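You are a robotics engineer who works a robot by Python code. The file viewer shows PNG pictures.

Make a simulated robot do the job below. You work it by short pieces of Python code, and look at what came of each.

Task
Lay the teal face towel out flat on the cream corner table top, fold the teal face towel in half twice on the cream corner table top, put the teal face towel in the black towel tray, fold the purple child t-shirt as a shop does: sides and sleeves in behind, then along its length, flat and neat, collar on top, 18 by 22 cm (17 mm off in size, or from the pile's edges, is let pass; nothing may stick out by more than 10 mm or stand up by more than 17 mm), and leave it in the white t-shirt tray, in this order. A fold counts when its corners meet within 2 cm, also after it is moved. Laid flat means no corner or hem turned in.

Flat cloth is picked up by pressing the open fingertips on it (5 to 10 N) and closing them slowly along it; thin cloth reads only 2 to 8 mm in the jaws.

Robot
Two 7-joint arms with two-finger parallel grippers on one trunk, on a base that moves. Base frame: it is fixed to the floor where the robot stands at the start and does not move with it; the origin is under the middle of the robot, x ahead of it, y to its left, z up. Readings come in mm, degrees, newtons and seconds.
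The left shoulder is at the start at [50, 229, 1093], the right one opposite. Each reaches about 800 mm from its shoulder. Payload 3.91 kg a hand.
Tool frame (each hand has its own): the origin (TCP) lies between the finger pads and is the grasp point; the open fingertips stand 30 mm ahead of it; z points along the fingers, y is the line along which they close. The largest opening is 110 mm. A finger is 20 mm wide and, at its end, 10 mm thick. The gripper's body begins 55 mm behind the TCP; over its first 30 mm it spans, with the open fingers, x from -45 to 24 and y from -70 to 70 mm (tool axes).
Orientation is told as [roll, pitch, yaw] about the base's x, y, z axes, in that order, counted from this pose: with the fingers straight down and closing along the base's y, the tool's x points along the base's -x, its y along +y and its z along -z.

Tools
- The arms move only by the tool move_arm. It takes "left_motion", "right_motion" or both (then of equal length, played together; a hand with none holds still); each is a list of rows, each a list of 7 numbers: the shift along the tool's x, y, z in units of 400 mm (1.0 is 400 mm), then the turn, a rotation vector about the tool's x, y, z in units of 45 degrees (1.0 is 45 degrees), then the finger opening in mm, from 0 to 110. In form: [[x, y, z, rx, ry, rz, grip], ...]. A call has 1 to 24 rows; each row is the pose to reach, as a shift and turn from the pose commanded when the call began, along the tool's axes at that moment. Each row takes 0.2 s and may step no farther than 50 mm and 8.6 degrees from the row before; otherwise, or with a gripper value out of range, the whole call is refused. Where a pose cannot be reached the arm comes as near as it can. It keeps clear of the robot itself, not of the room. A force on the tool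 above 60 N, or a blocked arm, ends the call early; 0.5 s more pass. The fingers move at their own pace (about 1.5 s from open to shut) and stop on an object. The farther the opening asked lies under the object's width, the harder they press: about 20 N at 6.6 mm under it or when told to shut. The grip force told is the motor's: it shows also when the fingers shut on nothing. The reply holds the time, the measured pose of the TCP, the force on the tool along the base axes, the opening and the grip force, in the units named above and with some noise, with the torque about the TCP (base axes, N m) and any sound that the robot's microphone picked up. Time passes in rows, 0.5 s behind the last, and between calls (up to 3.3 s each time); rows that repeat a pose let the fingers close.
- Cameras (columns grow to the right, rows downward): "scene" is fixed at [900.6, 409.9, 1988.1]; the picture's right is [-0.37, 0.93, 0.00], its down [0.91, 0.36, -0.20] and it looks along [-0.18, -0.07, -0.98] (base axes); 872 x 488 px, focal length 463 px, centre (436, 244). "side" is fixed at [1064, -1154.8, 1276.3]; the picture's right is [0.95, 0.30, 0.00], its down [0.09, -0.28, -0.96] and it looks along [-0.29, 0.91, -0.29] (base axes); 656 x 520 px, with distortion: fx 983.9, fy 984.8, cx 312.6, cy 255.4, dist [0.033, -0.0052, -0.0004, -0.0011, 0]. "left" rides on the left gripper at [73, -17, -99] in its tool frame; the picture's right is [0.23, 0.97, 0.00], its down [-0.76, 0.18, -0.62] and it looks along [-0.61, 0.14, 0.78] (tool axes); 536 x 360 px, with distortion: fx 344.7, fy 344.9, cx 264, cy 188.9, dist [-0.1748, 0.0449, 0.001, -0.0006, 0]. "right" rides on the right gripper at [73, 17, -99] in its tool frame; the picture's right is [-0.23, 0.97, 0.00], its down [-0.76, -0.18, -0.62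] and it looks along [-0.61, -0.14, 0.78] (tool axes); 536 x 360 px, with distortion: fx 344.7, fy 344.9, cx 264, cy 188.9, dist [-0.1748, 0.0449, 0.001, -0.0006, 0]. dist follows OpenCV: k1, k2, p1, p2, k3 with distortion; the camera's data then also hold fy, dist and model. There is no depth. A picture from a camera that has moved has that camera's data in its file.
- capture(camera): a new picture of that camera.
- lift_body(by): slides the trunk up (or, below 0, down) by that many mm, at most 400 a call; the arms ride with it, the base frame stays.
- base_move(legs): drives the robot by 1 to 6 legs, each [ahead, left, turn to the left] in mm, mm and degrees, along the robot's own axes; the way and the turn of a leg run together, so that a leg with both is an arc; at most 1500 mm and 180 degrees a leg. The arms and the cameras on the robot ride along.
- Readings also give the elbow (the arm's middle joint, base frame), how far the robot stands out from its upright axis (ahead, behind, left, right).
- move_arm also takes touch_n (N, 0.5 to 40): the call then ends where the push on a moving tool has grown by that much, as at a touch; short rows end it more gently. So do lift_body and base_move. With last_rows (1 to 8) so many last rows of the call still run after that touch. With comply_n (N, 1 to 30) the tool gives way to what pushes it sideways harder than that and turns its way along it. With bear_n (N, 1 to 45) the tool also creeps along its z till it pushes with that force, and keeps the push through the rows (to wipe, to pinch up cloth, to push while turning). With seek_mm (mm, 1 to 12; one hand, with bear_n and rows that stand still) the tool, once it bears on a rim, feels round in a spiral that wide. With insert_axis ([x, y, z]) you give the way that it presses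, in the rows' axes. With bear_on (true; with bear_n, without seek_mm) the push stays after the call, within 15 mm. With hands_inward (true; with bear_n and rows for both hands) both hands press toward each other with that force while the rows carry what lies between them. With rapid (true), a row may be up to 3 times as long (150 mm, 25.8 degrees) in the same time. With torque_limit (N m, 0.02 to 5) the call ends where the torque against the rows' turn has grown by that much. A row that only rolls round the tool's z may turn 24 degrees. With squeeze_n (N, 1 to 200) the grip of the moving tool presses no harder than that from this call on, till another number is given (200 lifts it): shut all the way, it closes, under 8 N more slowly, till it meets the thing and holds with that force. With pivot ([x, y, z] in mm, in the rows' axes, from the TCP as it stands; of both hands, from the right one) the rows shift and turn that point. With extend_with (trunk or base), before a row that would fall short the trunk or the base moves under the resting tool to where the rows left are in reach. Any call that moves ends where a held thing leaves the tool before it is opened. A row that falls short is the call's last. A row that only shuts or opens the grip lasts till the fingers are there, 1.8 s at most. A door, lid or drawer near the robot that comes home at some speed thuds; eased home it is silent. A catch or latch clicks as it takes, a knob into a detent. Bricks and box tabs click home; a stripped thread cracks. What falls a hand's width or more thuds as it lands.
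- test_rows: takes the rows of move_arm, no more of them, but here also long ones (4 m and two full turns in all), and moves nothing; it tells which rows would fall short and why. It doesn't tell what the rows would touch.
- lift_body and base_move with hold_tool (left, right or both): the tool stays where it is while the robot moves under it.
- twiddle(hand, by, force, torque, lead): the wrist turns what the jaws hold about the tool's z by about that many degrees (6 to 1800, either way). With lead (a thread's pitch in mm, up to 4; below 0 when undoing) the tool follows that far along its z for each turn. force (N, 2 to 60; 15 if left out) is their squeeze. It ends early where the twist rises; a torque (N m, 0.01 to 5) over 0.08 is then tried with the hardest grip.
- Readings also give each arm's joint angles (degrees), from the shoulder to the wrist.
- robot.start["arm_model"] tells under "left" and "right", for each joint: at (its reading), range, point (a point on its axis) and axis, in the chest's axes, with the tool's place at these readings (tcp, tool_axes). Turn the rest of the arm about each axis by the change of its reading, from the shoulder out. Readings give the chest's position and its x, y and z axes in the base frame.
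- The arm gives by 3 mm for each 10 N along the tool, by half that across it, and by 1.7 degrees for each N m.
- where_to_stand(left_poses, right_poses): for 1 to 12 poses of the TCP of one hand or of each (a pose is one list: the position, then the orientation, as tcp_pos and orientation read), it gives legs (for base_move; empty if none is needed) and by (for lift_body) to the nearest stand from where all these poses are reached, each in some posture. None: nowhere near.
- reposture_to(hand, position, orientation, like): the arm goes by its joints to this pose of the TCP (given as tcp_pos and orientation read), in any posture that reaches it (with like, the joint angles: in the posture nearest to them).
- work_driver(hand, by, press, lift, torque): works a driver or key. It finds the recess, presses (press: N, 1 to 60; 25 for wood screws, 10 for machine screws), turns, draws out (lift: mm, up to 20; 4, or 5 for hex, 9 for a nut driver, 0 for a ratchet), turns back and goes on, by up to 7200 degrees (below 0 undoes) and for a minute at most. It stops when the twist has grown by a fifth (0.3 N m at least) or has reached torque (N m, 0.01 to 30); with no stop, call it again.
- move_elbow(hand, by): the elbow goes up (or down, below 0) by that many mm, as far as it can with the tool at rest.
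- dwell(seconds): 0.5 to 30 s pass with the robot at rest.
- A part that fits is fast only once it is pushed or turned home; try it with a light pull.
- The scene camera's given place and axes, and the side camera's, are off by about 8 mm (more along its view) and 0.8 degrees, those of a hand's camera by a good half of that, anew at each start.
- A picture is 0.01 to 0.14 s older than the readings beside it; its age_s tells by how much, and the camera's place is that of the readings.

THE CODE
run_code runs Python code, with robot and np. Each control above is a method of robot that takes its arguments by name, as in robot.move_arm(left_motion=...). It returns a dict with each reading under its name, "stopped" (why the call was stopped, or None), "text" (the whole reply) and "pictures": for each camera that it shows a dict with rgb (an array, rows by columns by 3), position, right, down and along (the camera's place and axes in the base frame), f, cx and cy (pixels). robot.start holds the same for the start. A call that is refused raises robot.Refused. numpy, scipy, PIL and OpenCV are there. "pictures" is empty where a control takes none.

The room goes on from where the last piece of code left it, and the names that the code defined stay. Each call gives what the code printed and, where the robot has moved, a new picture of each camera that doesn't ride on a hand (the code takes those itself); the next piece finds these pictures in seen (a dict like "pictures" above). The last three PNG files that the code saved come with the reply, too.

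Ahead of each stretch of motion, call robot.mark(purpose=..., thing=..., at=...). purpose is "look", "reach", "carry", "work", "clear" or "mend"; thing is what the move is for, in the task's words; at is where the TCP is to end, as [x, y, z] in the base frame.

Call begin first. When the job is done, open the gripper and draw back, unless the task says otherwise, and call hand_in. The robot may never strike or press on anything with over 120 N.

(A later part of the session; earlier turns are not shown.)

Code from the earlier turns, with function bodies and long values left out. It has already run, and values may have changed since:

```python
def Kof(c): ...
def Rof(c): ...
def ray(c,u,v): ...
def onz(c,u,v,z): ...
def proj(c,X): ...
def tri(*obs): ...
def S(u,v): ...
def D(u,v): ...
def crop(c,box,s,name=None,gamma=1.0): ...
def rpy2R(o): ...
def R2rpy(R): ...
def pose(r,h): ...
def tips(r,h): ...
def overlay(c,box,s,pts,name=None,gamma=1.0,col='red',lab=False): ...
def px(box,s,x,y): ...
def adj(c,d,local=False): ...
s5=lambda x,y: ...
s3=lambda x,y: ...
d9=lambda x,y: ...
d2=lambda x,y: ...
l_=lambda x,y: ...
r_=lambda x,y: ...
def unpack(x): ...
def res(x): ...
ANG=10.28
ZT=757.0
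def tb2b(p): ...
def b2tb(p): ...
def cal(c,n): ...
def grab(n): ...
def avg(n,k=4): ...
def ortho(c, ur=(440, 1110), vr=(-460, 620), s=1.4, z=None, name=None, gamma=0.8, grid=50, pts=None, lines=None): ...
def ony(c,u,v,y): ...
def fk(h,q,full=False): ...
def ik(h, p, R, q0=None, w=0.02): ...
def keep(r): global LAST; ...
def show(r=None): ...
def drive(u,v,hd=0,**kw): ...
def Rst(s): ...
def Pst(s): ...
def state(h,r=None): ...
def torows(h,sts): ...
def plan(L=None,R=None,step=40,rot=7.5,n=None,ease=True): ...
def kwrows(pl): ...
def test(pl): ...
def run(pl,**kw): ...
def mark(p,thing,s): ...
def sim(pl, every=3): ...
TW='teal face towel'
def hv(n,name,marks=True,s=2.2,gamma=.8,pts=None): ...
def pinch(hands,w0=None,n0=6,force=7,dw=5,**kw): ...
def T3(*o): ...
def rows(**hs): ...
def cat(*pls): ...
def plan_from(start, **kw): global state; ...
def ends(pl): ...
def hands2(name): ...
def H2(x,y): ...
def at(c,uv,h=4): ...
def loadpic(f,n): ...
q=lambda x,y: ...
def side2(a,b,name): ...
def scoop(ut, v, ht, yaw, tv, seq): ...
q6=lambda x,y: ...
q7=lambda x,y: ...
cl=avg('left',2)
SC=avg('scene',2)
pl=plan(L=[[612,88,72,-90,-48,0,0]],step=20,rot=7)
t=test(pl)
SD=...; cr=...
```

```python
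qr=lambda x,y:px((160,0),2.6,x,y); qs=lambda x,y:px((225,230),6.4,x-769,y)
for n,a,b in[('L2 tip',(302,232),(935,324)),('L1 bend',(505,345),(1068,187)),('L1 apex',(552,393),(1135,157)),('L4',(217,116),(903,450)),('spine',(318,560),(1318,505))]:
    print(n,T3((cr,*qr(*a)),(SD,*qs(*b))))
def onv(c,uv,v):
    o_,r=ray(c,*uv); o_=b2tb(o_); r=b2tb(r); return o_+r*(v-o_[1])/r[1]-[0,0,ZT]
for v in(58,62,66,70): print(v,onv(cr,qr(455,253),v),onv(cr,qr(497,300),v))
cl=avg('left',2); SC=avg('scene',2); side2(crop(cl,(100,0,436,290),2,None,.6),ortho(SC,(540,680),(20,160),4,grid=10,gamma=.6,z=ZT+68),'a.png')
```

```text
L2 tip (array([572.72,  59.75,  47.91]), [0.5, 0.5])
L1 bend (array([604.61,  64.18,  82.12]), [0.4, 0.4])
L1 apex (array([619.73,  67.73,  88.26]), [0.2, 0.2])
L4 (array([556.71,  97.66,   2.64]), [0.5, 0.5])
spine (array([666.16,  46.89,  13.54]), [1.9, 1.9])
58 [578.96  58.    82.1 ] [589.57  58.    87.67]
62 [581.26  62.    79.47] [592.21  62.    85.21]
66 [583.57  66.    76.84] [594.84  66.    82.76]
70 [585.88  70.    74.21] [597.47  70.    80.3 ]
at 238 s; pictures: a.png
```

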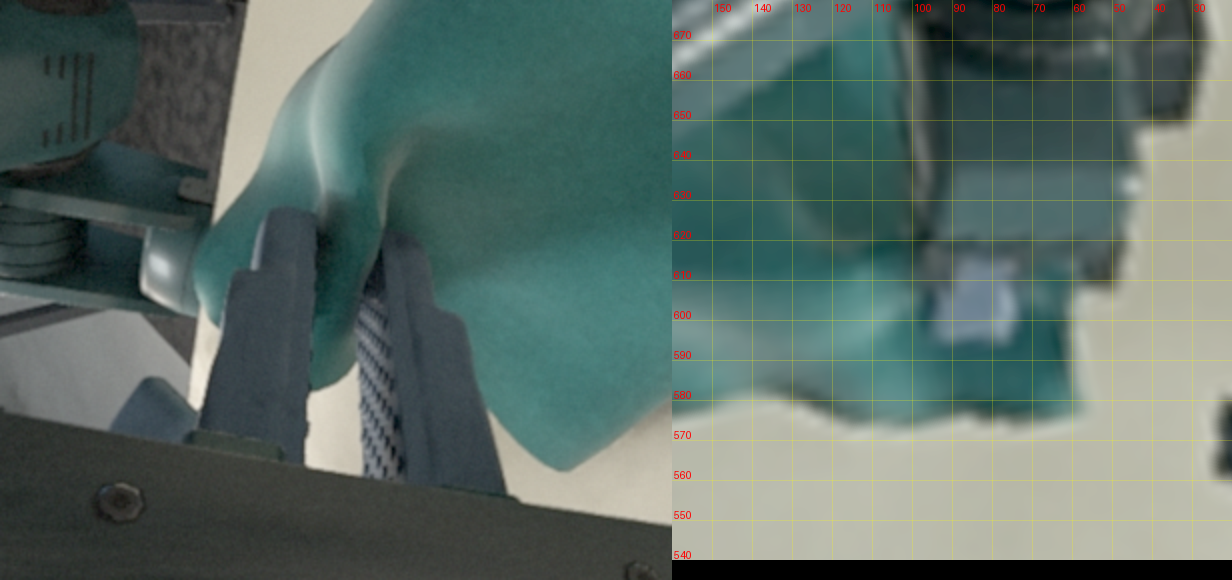

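```python
show()
cl,cr=hands2('h2.png')
cs=avg('scene',3)
ortho(cs,(450,1100),(-440,600),1.2,z=0,grid=50,gamma=0.8,name='sc.png')
sd=avg('side',3)
crop(sd,(0,0,656,520),2,'sd.png',0.8)
```

```text
t 238.2 stop: None base [271.1, 41.8, 10.4] chest [ 272.13   -7.48 1092.1 ]
  left tip [612.3   87.81  72.1 ] rpy [-48.2   -0.2  -90.08] w 12.1 gf 17.7 F [-0.17 -0.38 -1.1 ] elb [ 610.  328. 1048.] q [  82.   24. -100.   82.  126. -102.  -31.]
  right tip [571.47  15.05  71.88] rpy [54.3   8.3  -5.88] w 30.0 gf 0.1 F [1.6  0.42 1.2 ] elb [ 547. -448. 1054.] q [  82.   46. -113.  130. -110.   18.  -84.]
at 238 s; pictures: h2.png, sc.png, sd.png
```

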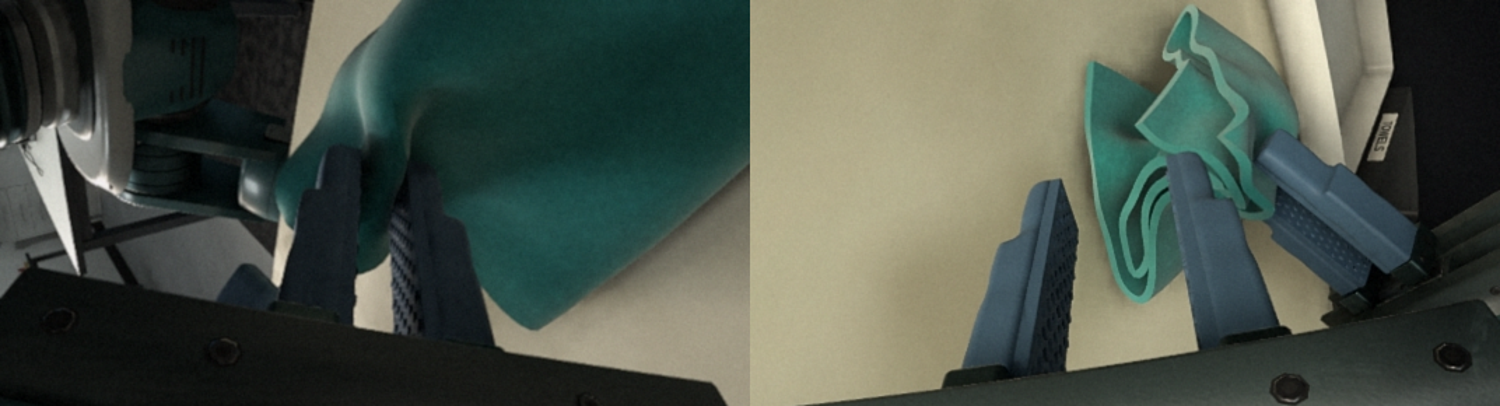

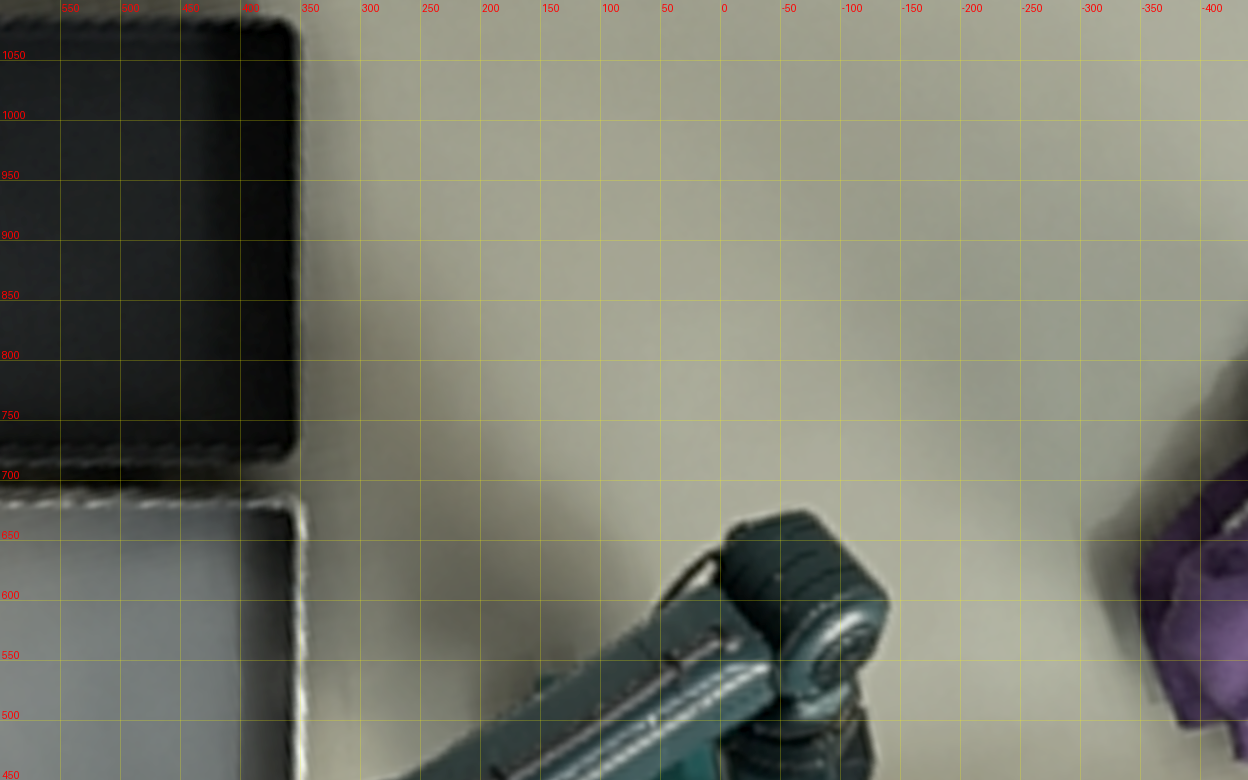

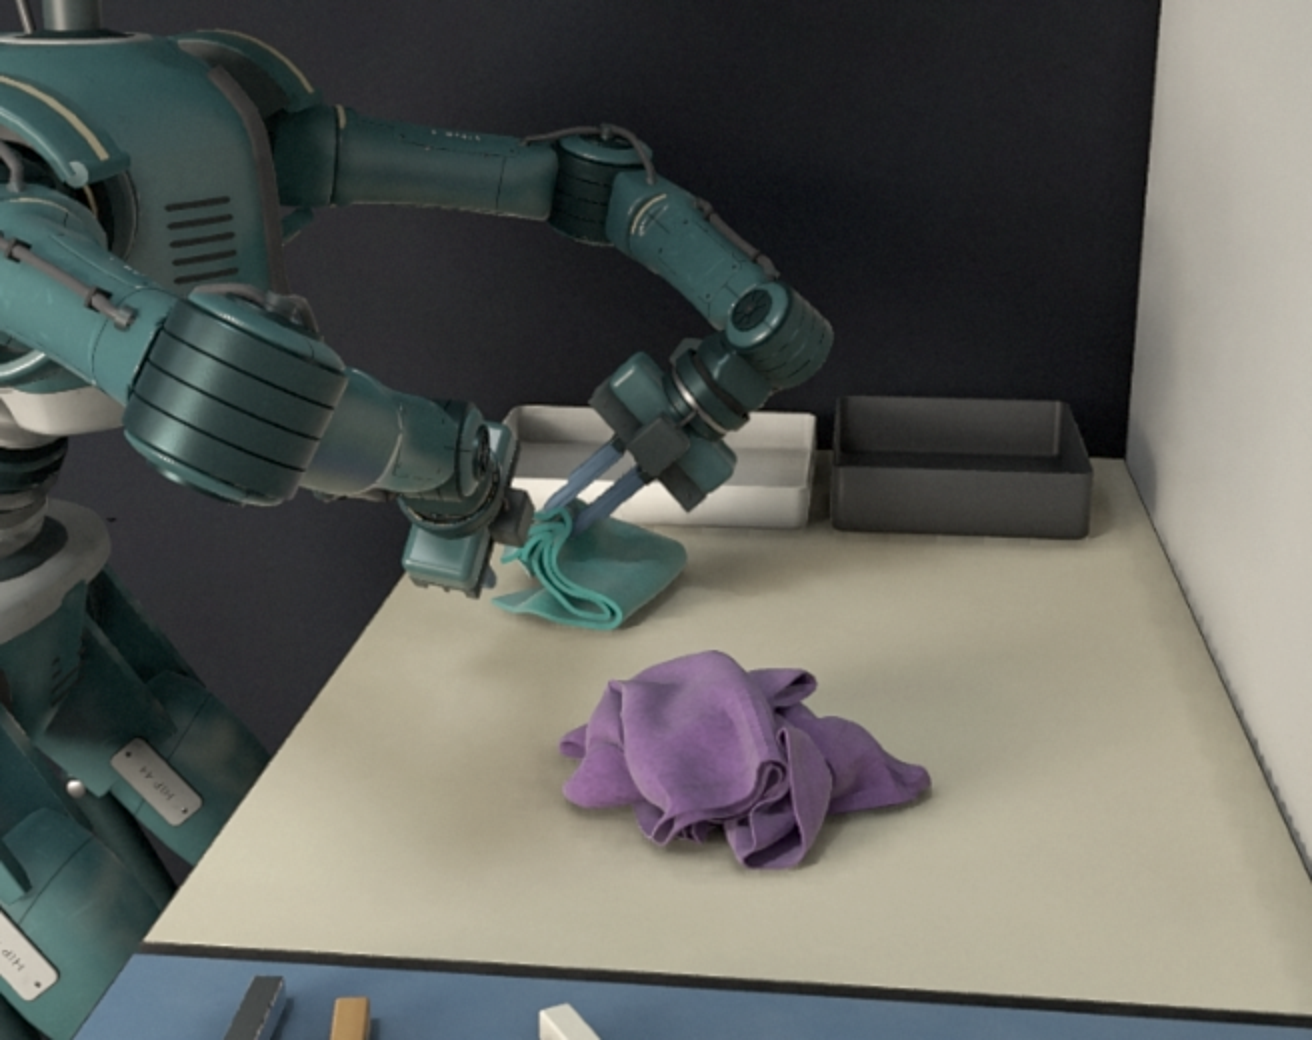

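```python
import inspect
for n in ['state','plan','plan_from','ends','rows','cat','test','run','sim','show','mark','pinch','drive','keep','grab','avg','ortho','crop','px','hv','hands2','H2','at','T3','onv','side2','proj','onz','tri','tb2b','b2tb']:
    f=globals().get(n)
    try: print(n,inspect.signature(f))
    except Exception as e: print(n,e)
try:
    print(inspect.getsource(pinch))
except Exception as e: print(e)
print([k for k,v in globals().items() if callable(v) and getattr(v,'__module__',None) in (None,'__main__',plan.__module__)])
print(state('left'),state('right'))
crop(cr,(200,0,460,240),4.5,'cr.png',0.8)
crop(sd,(220,220,360,330),8,'sd.png',0.8)
```

```text
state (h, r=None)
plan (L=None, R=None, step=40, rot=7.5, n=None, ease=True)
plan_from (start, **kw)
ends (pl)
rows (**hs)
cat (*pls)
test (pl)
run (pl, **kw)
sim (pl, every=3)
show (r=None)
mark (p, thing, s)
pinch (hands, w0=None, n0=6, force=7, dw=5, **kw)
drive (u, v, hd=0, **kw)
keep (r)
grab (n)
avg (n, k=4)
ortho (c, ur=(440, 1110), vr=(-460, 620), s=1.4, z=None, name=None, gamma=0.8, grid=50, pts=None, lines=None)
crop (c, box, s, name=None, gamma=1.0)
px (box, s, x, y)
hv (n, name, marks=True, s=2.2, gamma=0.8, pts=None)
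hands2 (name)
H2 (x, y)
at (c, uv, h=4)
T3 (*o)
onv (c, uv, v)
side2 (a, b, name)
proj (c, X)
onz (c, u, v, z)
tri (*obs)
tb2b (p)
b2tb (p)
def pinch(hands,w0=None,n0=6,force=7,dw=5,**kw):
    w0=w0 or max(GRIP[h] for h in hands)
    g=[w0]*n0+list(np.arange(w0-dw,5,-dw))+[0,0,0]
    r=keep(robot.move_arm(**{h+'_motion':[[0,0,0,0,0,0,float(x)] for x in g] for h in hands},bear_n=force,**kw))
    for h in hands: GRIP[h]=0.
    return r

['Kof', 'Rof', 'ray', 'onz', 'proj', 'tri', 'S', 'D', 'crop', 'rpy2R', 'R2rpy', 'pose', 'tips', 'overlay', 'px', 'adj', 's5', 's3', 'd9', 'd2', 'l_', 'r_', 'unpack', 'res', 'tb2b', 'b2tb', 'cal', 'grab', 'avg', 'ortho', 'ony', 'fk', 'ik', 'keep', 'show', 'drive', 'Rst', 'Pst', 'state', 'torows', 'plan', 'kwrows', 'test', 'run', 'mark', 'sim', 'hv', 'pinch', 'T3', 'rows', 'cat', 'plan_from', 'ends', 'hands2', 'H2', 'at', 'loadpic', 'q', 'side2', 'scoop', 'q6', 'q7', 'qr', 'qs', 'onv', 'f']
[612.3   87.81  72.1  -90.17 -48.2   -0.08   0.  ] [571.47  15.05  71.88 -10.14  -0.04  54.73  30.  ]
at 238 s; pictures: cr.png, sd.png
```

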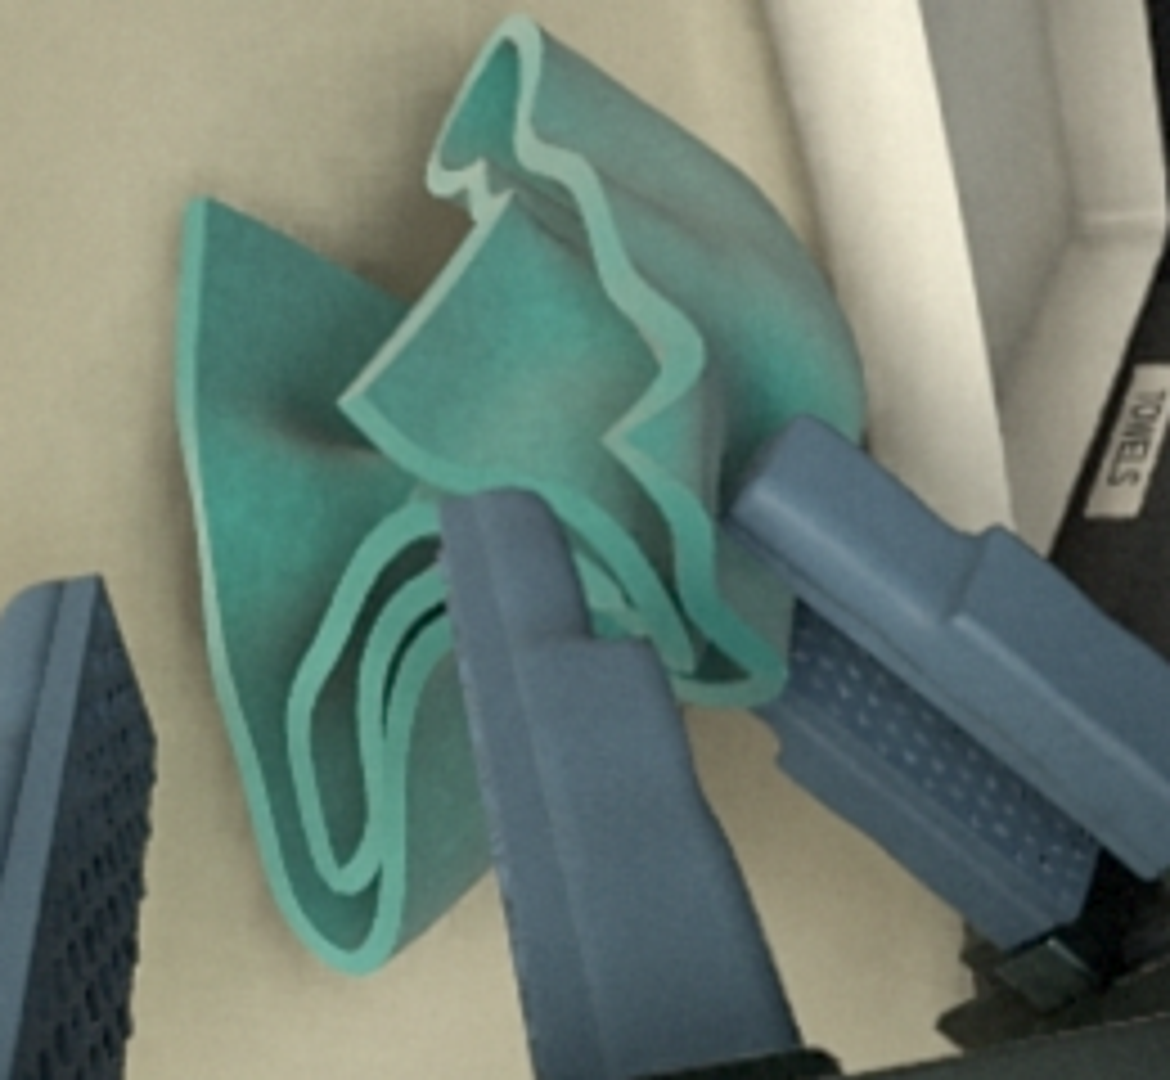

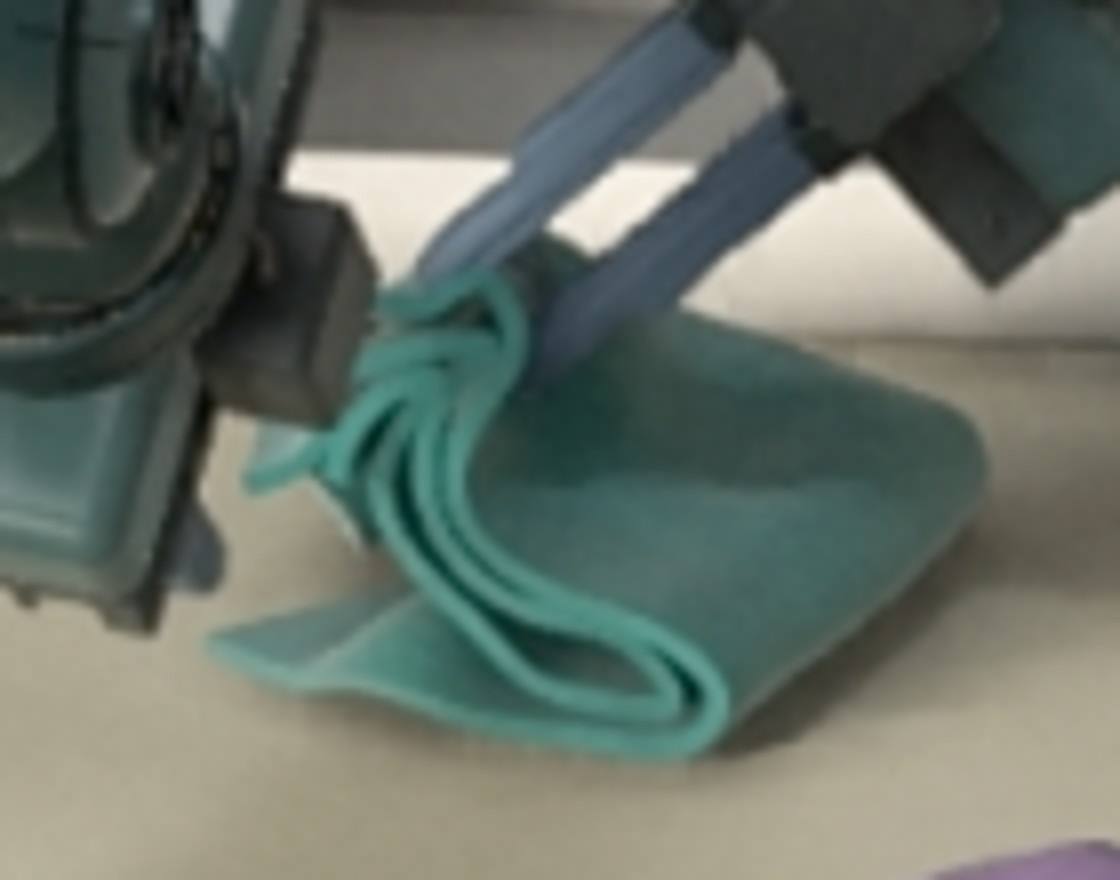

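```python
def axes_tb(s):
    R=Rst(s); a=np.radians(-ANG); M=np.array([[np.cos(a),-np.sin(a),0],[np.sin(a),np.cos(a),0],[0,0,1]])
    return M@R
s=[582,58,84,-10,0,55,24]
A=axes_tb(s); print(A.round(2))
for sg in (-1,1):
    for sx in (-1,1): print(sg,sx,(np.array(s[:3])+sg*12*A[:,1]+sx*10*A[:,0]).round(1))
pl=plan(R=[s],step=20)
print(test(pl)['text'][:200])
```

```text
[[-0.98  0.17 -0.  ]
 [ 0.1   0.56  0.82]
 [ 0.14  0.81 -0.57]]
-1 -1 [589.8  50.2  72.9]
-1 1 [570.1  52.2  75.7]
1 -1 [593.9  63.8  92.3]
1 1 [574.2  65.8  95.1]
4 rows; every row is in reach
every row is in reach
at 238 s; pictures: scene, side
```

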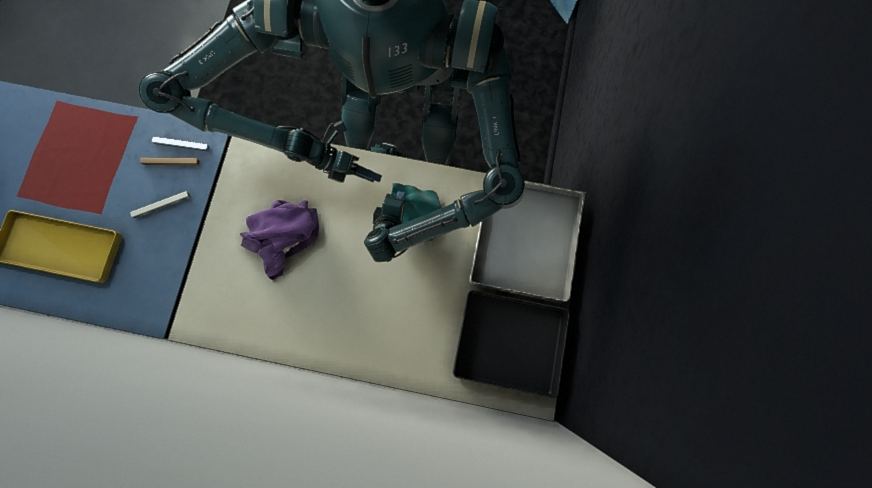

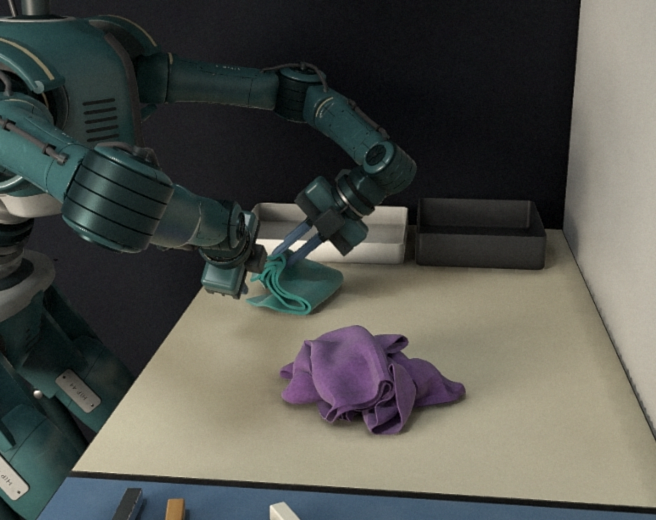

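```python
s=[581,58,84,-10,0,55,24]
mark('mend',TW,[583,80,84])
pl=plan(R=[s],step=20)
run(pl); show()
cl,cr=hands2('h2.png')
crop(cr,(200,0,460,260),4,'cr.png',0.8)
crop(cl,(100,60,360,320),4,'cl.png',0.6)
```

```text
Traceback (most recent call last):
  File "code88", line 2, in <module>
    mark('mend',TW,[583,80,84])
    ~~~~^^^^^^^^^^^^^^^^^^^^^^^
  File "code11", line 44, in mark
    def mark(p,thing,s): robot.mark(purpose=p,thing=thing,at=[round(float(a),1) for a in Pst(s)[0]])
                                                                                         ~~~^^^
  File "code11", line 7, in Pst
    R=Rst(s); return tb2b([s[0],s[1],s[2]+ZT])-30*R[:,2],R
  File "code11", line 5, in Rst
    return RT@Rot.from_rotvec(np.radians([s[5],-s[4],0])).as_matrix()@Rot.from_euler('z',s[3],degrees=True).as_matrix()@R0
                                          ~^^^
IndexError: list index out of range
at 238 s; pictures: none, as the robot has not moved
```

```python
s=[581,58,84,-10,0,55,24]
mark('mend',TW,[583,80,84,-10,0,55,24])
pl=plan(R=[s],step=20)
run(pl); show()
cl,cr=hands2('h2.png')
crop(cr,(200,0,460,260),4,'cr.png',0.8)
crop(cl,(100,60,360,320),4,'cl.png',0.6)
```

```text
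t 239.5 stop: None base [271.1, 41.8, 10.4] chest [ 271.9    -7.65 1093.4 ]
  left tip [612.35  87.94  71.87] rpy [-48.1   -0.1  -90.08] w 12.1 gf 17.4 F [-0.17 -0.38 -1.  ] elb [ 610.  328. 1049.] q [  82.   24. -100.   82.  125. -102.  -32.]
  right tip [581.32  57.94  84.08] rpy [54.8   8.1  -5.78] w 25.0 gf 0.1 F [ 1.28 -0.23  1.2 ] elb [ 572. -413. 1043.] q [  80.   38. -107.  127. -116.   21.  -74.]
at 239 s; pictures: scene, side, h2.png, cr.png, cl.png
```

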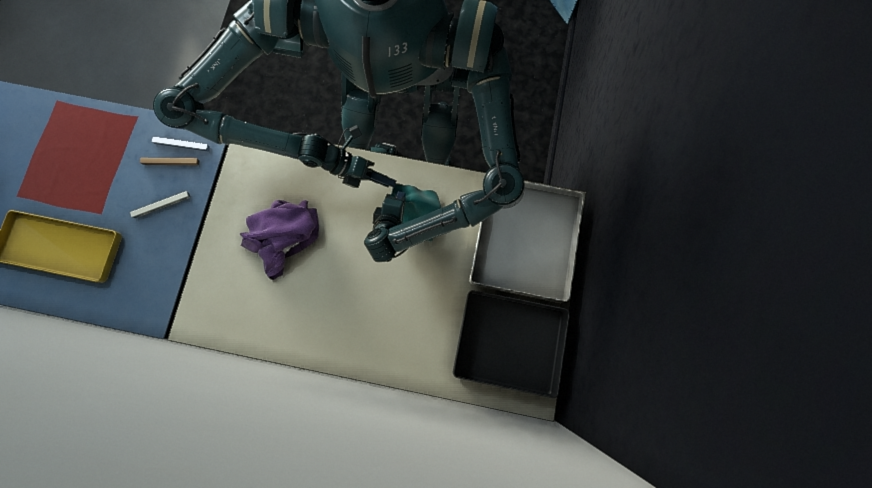

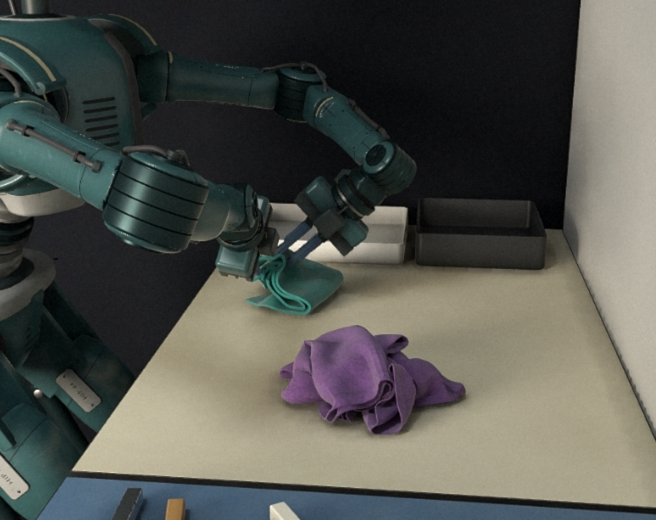

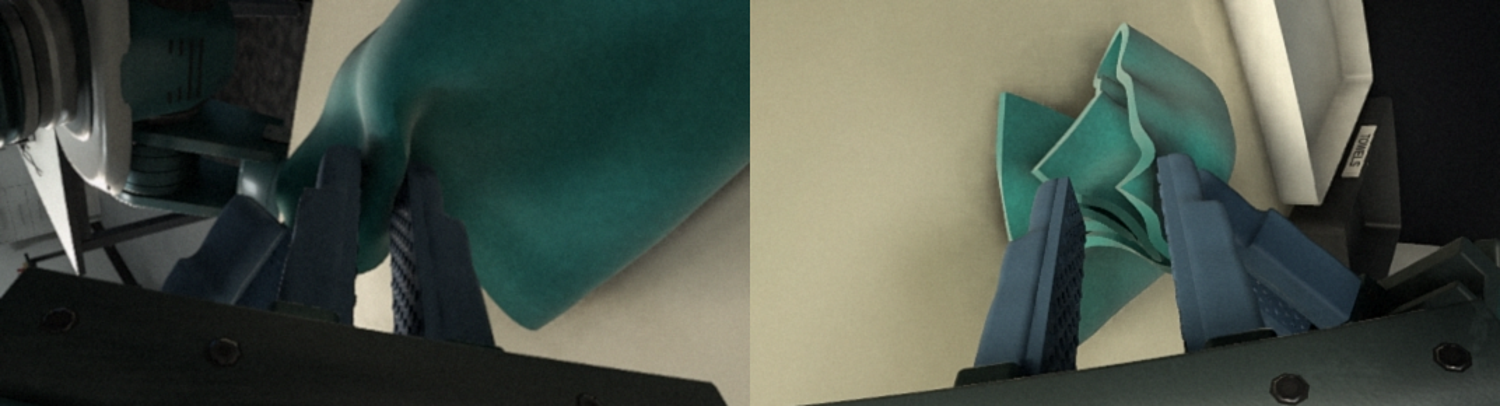

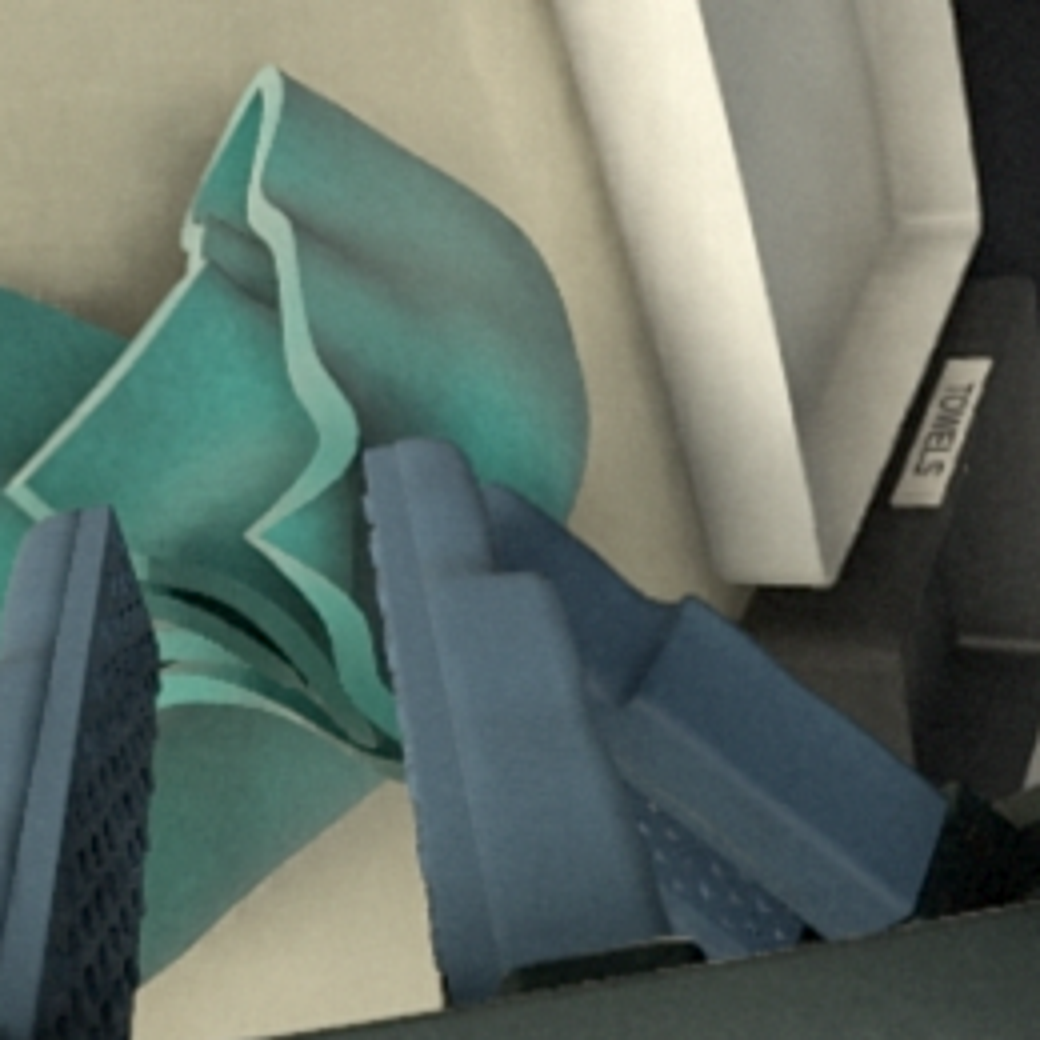

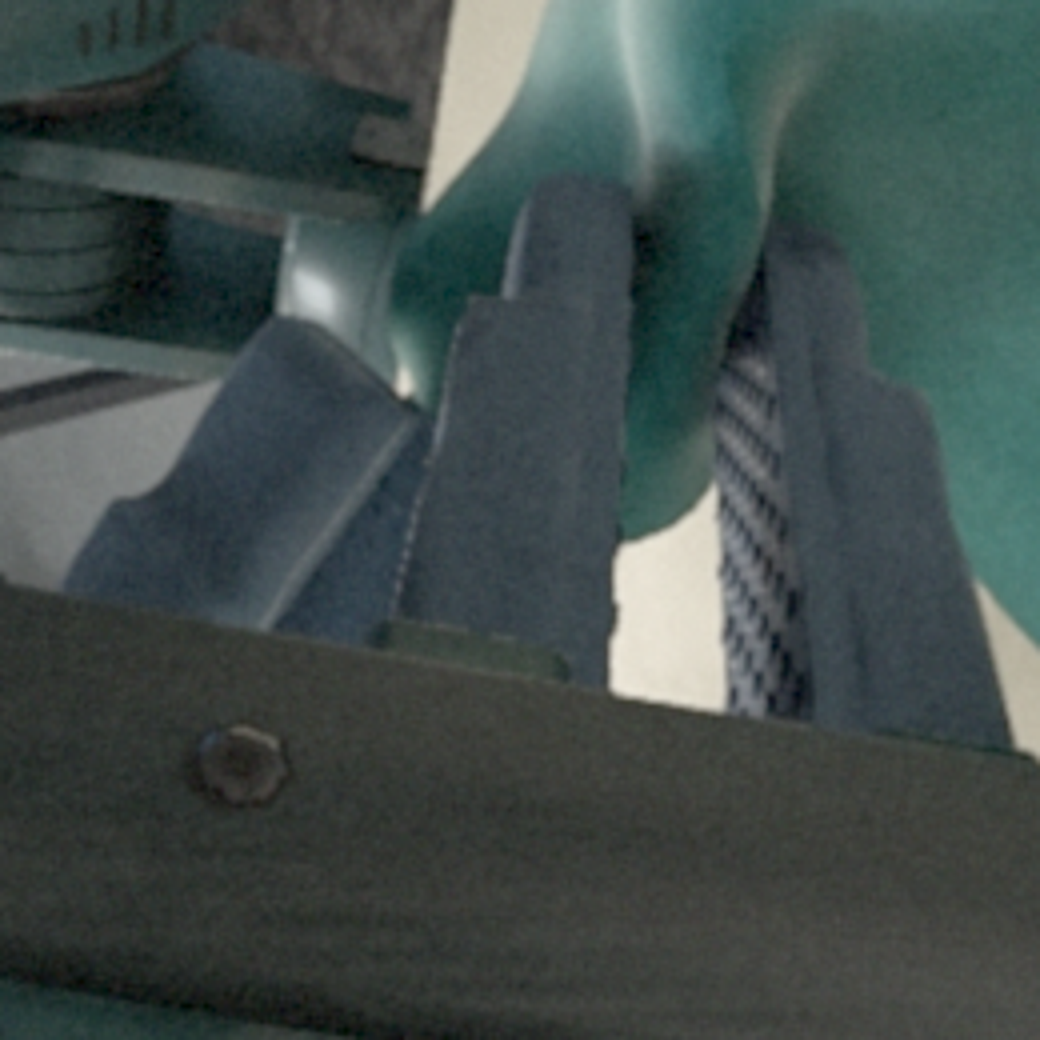

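```python
print(cr.keys())
def recam(c,s_from,s_to):
    p1,R1=Pst(s_from); p2,R2=Pst(s_to); M=R2@R1.T
    d=dict(c); d['position']=p2+M@(np.array(c['position'])-p1)
    for k in ('right','down','along'): d[k]=M@np.array(c[k])
    return d
cp=recam(cr,state('right'),[571.47,15.05,71.88,-10.14,-0.04,54.73,30])
b1=(200,0,460,240); b2=(200,0,460,260)
s=state('right'); A=axes_tb(s)
for nm,p,q_ in [('L1',(605,440),(247,537)),('bump',(700,355),(355,425)),('L2',(340,402),(5,490)),('top',(520,15),(270,66)),('e',(530,160),(255,215))]:
    X=T3((cp,*px(b1,4.5,*p)),(cr,*px(b2,4,*q_)))
    X=np.array(X[:3] if not isinstance(X,tuple) else X[0]).ravel()[:3]
    print(nm,X.round(1),(A.T@(X-s[:3])).round(1))
```

```text
dict_keys(['position', 'right', 'down', 'along', 'f', 'cx', 'cy', 'fy', 'dist', 'model', 'age_s', 'rgb', 'r'])
L1 [580.3  60.7  80.5] [ 0.8 -1.6  4.3]
bump [580.1  80.3  83.7] [ 3.4 12.  18.6]
L2 [571.2  58.1  49. ] [  5.1 -30.   20.1]
top [558.7 168.8  21.5] [ 24.5   7.8 126.7]
e [571.  130.3  38.4] [10.9  1.9 85.5]
at 239 s; pictures: none, as the robot has not moved
```

```python
s1=[583.5,79,83,-10,0,55,24]; s2=[583.5,78,81.5,-10,0,55,0]
pl=cat(plan(R=[s1],step=12),rows(right=[s2,s2,s2,s2]))
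mark('mend',TW,s2)
run(pl); show()
cl,cr=hands2('h2.png')
crop(cr,(200,0,460,260),4,'cr.png',0.8)
```

```text
t 240.9 stop: None base [271.1, 41.8, 10.4] chest [ 272.     -7.66 1093.4 ]
  left tip [612.26  87.93  72.07] rpy [-48.1   -0.2  -90.08] w 12.1 gf 16.5 F [-0.23 -0.16 -1.1 ] elb [ 610.  328. 1049.] q [  82.   24. -100.   82.  125. -102.  -32.]
  right tip [583.43  77.67  81.18] rpy [54.8   8.1  -5.68] w 4.3 gf 19.8 F [ 1.57 -0.29  1.6 ] elb [ 582. -396. 1032.] q [  78.   34. -105.  124. -118.   23.  -72.]
at 241 s; pictures: scene, side, h2.png, cr.png
```

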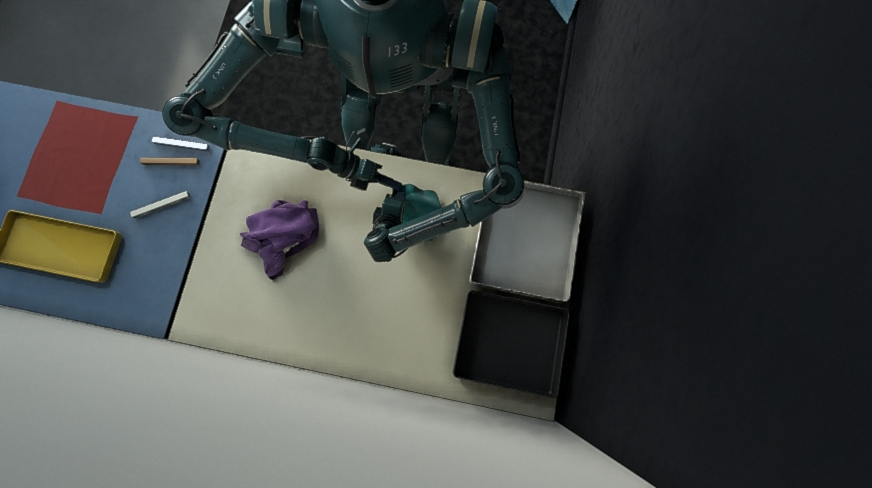

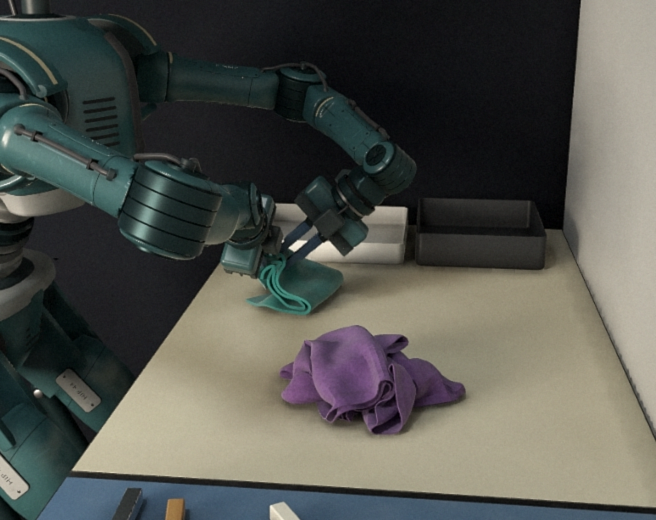

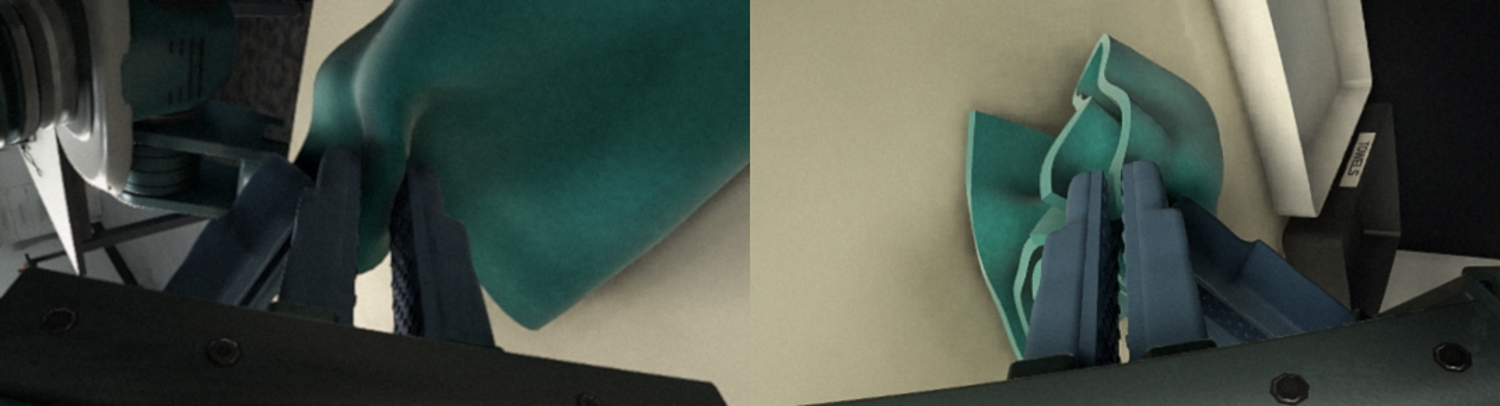

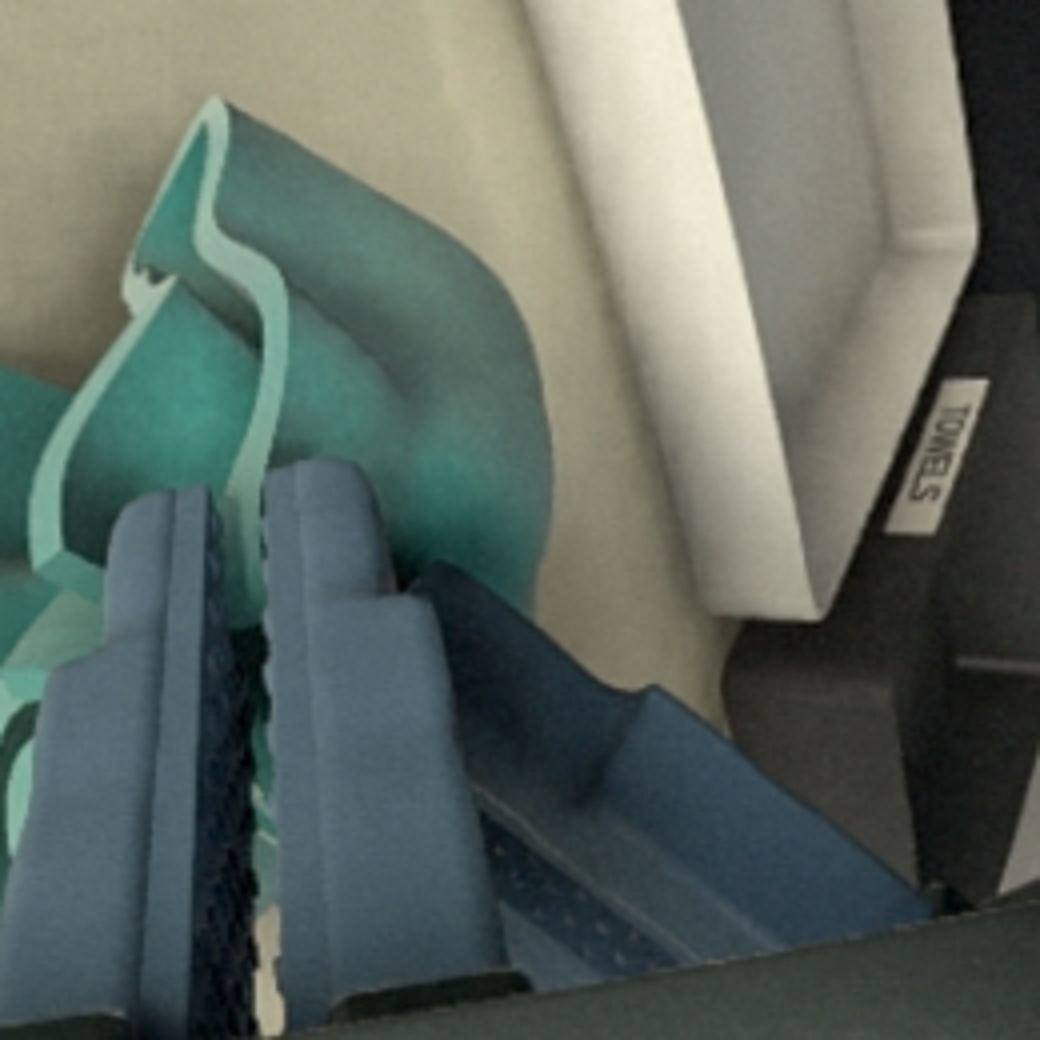

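```python
L0=list(state('left')); R0_=list(state('right'))
La=[657,121,74,-90,-48,0,0]; Ra=[628.5,111,83,-10,0,55,0]
p1=plan(L=[La],R=[Ra],step=25)
Lb=[666,121,70,-90,-48,0,30]
p2=rows(left=[Lb,[675,121,78,-90,-48,0,30]],right=[Ra,Ra])
p3=plan_from(ends(p2),L=[[712,140,115,-85,-44,-3,32],[700,230,150,-55,-28,-12,32],[620,200,140,-20,-12,-15,32],[575,140,110,0,-6,-12,32]],
   R=[[630,108,88,-12,0,52,0],[645,95,115,-45,2,35,0],[715,60,135,-110,6,18,0],[770,20,110,-172,10,10,0]],step=40,rot=8)
pl=cat(p1,p2,p3)
print(len(pl['left']) if isinstance(pl,dict) else len(pl))
print(test(cat(p1,p2))['text'][:200])
sim(pl,3)
```

```text
30
6 rows; every row is in reach
every row is in reach
left 0 [620.  93.  72. -90. -48.  -0.   0.] q [  82.   24. -100.   80.  125. -103.  -33.] err 0 0 elb [ 610.  328. 1050.]
left 3 [657. 121.  74. -90. -48.   0.   0.] q [  83.   23. -100.   70.  124. -108.  -40.] err 0 0 elb [ 612.  324. 1053.]
left 6 [689. 126.  90. -89. -47.  -1.  31.] q [  85.   20. -100.   62.  123. -112.  -44.] err 0 0 elb [ 618.  309. 1062.]
left 9 [709. 191. 139. -71. -36.  -8.  32.] q [  95.   34. -103.   72.  125. -106.  -33.] err 0 0 elb [ 588.  381. 1111.]
left 12 [699. 230. 150. -54. -28. -12.  32.] q [  99.   46. -104.   83.  123. -100.  -18.] err 0 0 elb [ 547.  433. 1126.]
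left 15 [676. 224. 148. -40. -21. -14.  32.] q [ 102.   54. -105.   97.  121.  -91.    1.] err 0 0 elb [ 517.  460. 1131.]
left 18 [643. 212. 144. -28. -15. -15.  32.] q [ 105.   60. -106.  110.  117.  -84.   19.] err 0 0 elb [ 489.  480. 1132.]
left 21 [616. 197. 139. -18. -11. -15.  32.] q [ 106.   63. -107.  120.  113.  -79.   35.] err 0 0 elb [ 474.  489. 1131.]
left 24 [597. 178. 130. -10.  -9. -14.  32.] q [ 107.   63. -108.  127.  109.  -74.   50.] err 0 0 elb [ 475.  488. 1133.]
left 27 [581. 154. 117.  -3.  -6. -13.  32.] q [ 106.   59. -109.  132.  103.  -70.   66.] err 0 0 elb [ 493.  477. 1136.]
left 29 [575. 140. 110.   0.  -6. -12.  32.] q [ 105.   56. -110.  133.  101.  -69.   73.] err 0 0 elb [ 507.  467. 1138.]
right 0 [591.  83.  81. -10.   0.  55.   0.] q [  79.   33. -105.  122. -116.   23.  -73.] err 0 0 elb [ 587. -389. 1035.]
right 3 [628. 111.  83. -10.  -0.  55.   0.] q [  82.   26. -106.  113. -103.   20.  -82.] err 0 0 elb [ 605. -357. 1050.]
right 6 [629. 110.  84. -10.   0.  54.   0.] q [  83.   26. -106.  113. -102.   21.  -82.] err 0 0 elb [ 606. -356. 1053.]
right 9 [635. 102. 101. -24.   1.  44.   0.] q [  90.   24. -104.  113.  -98.   33.  -64.] err 0 0 elb [ 614. -343. 1086.]
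right 12 [646.  95. 115. -46.   2.  35.   0.] q [  95.   20. -103.  111.  -92.   43.  -42.] err 0 0 elb [ 620. -324. 1116.]
right 15 [667.  84. 125. -68.   3.  27.   0.] q [  99.   18. -103.  106.  -87.   51.  -23.] err 0 0 elb [ 621. -311. 1137.]
right 18 [694.  71. 133. -91.   5.  22.   0.] q [ 102.   15. -103.  101.  -83.   56.   -5.] err 0 0 elb [ 621. -300. 1152.]
right 21 [ 719.   57.  135. -114.    6.   17.    0.] q [ 104.   14. -105.   96.  -81.   59.   14.] err 0 0 elb [ 620. -292. 1162.]
right 24 [ 741.   43.  130. -137.    8.   14.    0.] q [ 105.   13. -108.   92.  -80.   60.   35.] err 0 0 elb [ 620. -286. 1168.]
right 27 [ 761.   28.  118. -160.    9.   11.    0.] q [ 106.   12. -111.   90.  -80.   60.   55.] err 0 0 elb [ 620. -283. 1169.]
right 29 [ 770.   20.  110. -172.   10.   10.    0.] q [ 105.   12. -112.   89.  -81.   59.   66.] err 0 0 elb [ 620. -283. 1168.]
at 241 s; pictures: scene, side
```

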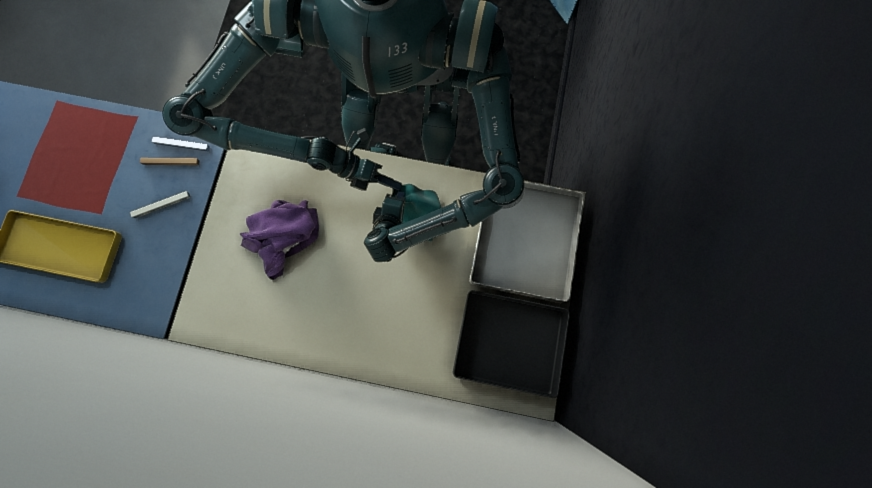

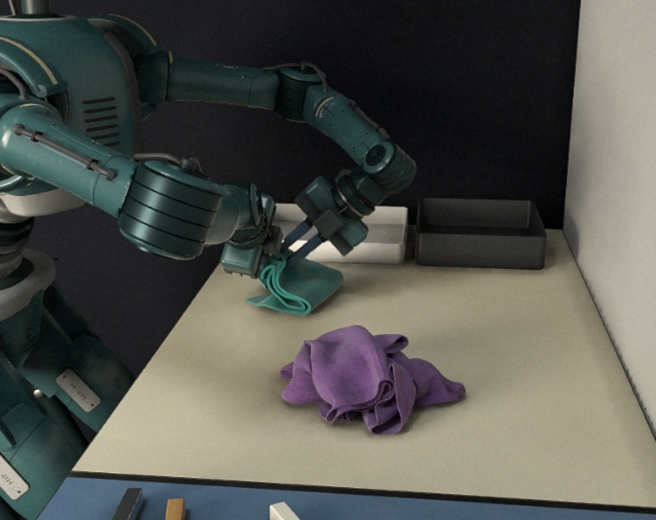

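```python
mark('mend',TW,[770,20,110,-172,10,10,0])
run(cat(p1,p2)); show()
t=test(p3); print(t['text'][:300])
if 'every row' in t['text']:
    run(p3); show()
cl,cr=hands2('h2.png')
cs=avg('scene',3)
ortho(cs,(450,900),(-120,330),2.2,gamma=0.7,name='sc.png')
sd=avg('side',3)
crop(sd,(200,150,440,340),5,'sd.png',0.8)
```

```text
t 242.5 stop: None base [271.1, 41.8, 10.4] chest [ 271.98   -7.76 1093.4 ]
  left tip [674.82 121.04  77.91] rpy [-47.7   -0.2  -89.88] w 29.6 gf 0.0 F [-0.42 -0.64 -0.8 ] elb [ 616.  313. 1052.] q [  82.   21.  -99.   65.  122. -111.  -43.]
  right tip [628.87 111.05  83.46] rpy [54.3   8.   -5.78] w 3.9 gf 19.6 F [1.6  0.42 1.5 ] elb [ 606. -356. 1053.] q [  83.   26. -107.  113. -102.   20.  -82.]
24 rows; every row is in reach
every row is in reach
t 247.7 stop: None base [271.1, 41.8, 10.4] chest [ 272.05   -7.37 1092.  ]
  left tip [575.15 140.23 110.52] rpy [-12.     6.1   -0.48] w 32.8 gf 0.1 F [-0.39  0.07 -0.1 ] elb [ 507.  466. 1142.] q [ 107.   55. -111.  133.  102.  -68.   73.]
  right tip [770.18  19.82 108.8 ] rpy [  -8.7    11.1  -172.78] w 3.1 gf 20.4 F [-0.13  0.94  0.5 ] elb [ 620. -283. 1167.] q [ 106.   12. -112.   88.  -80.   59.   66.]
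at 254 s; pictures: scene, side, h2.png, sc.png, sd.png
```

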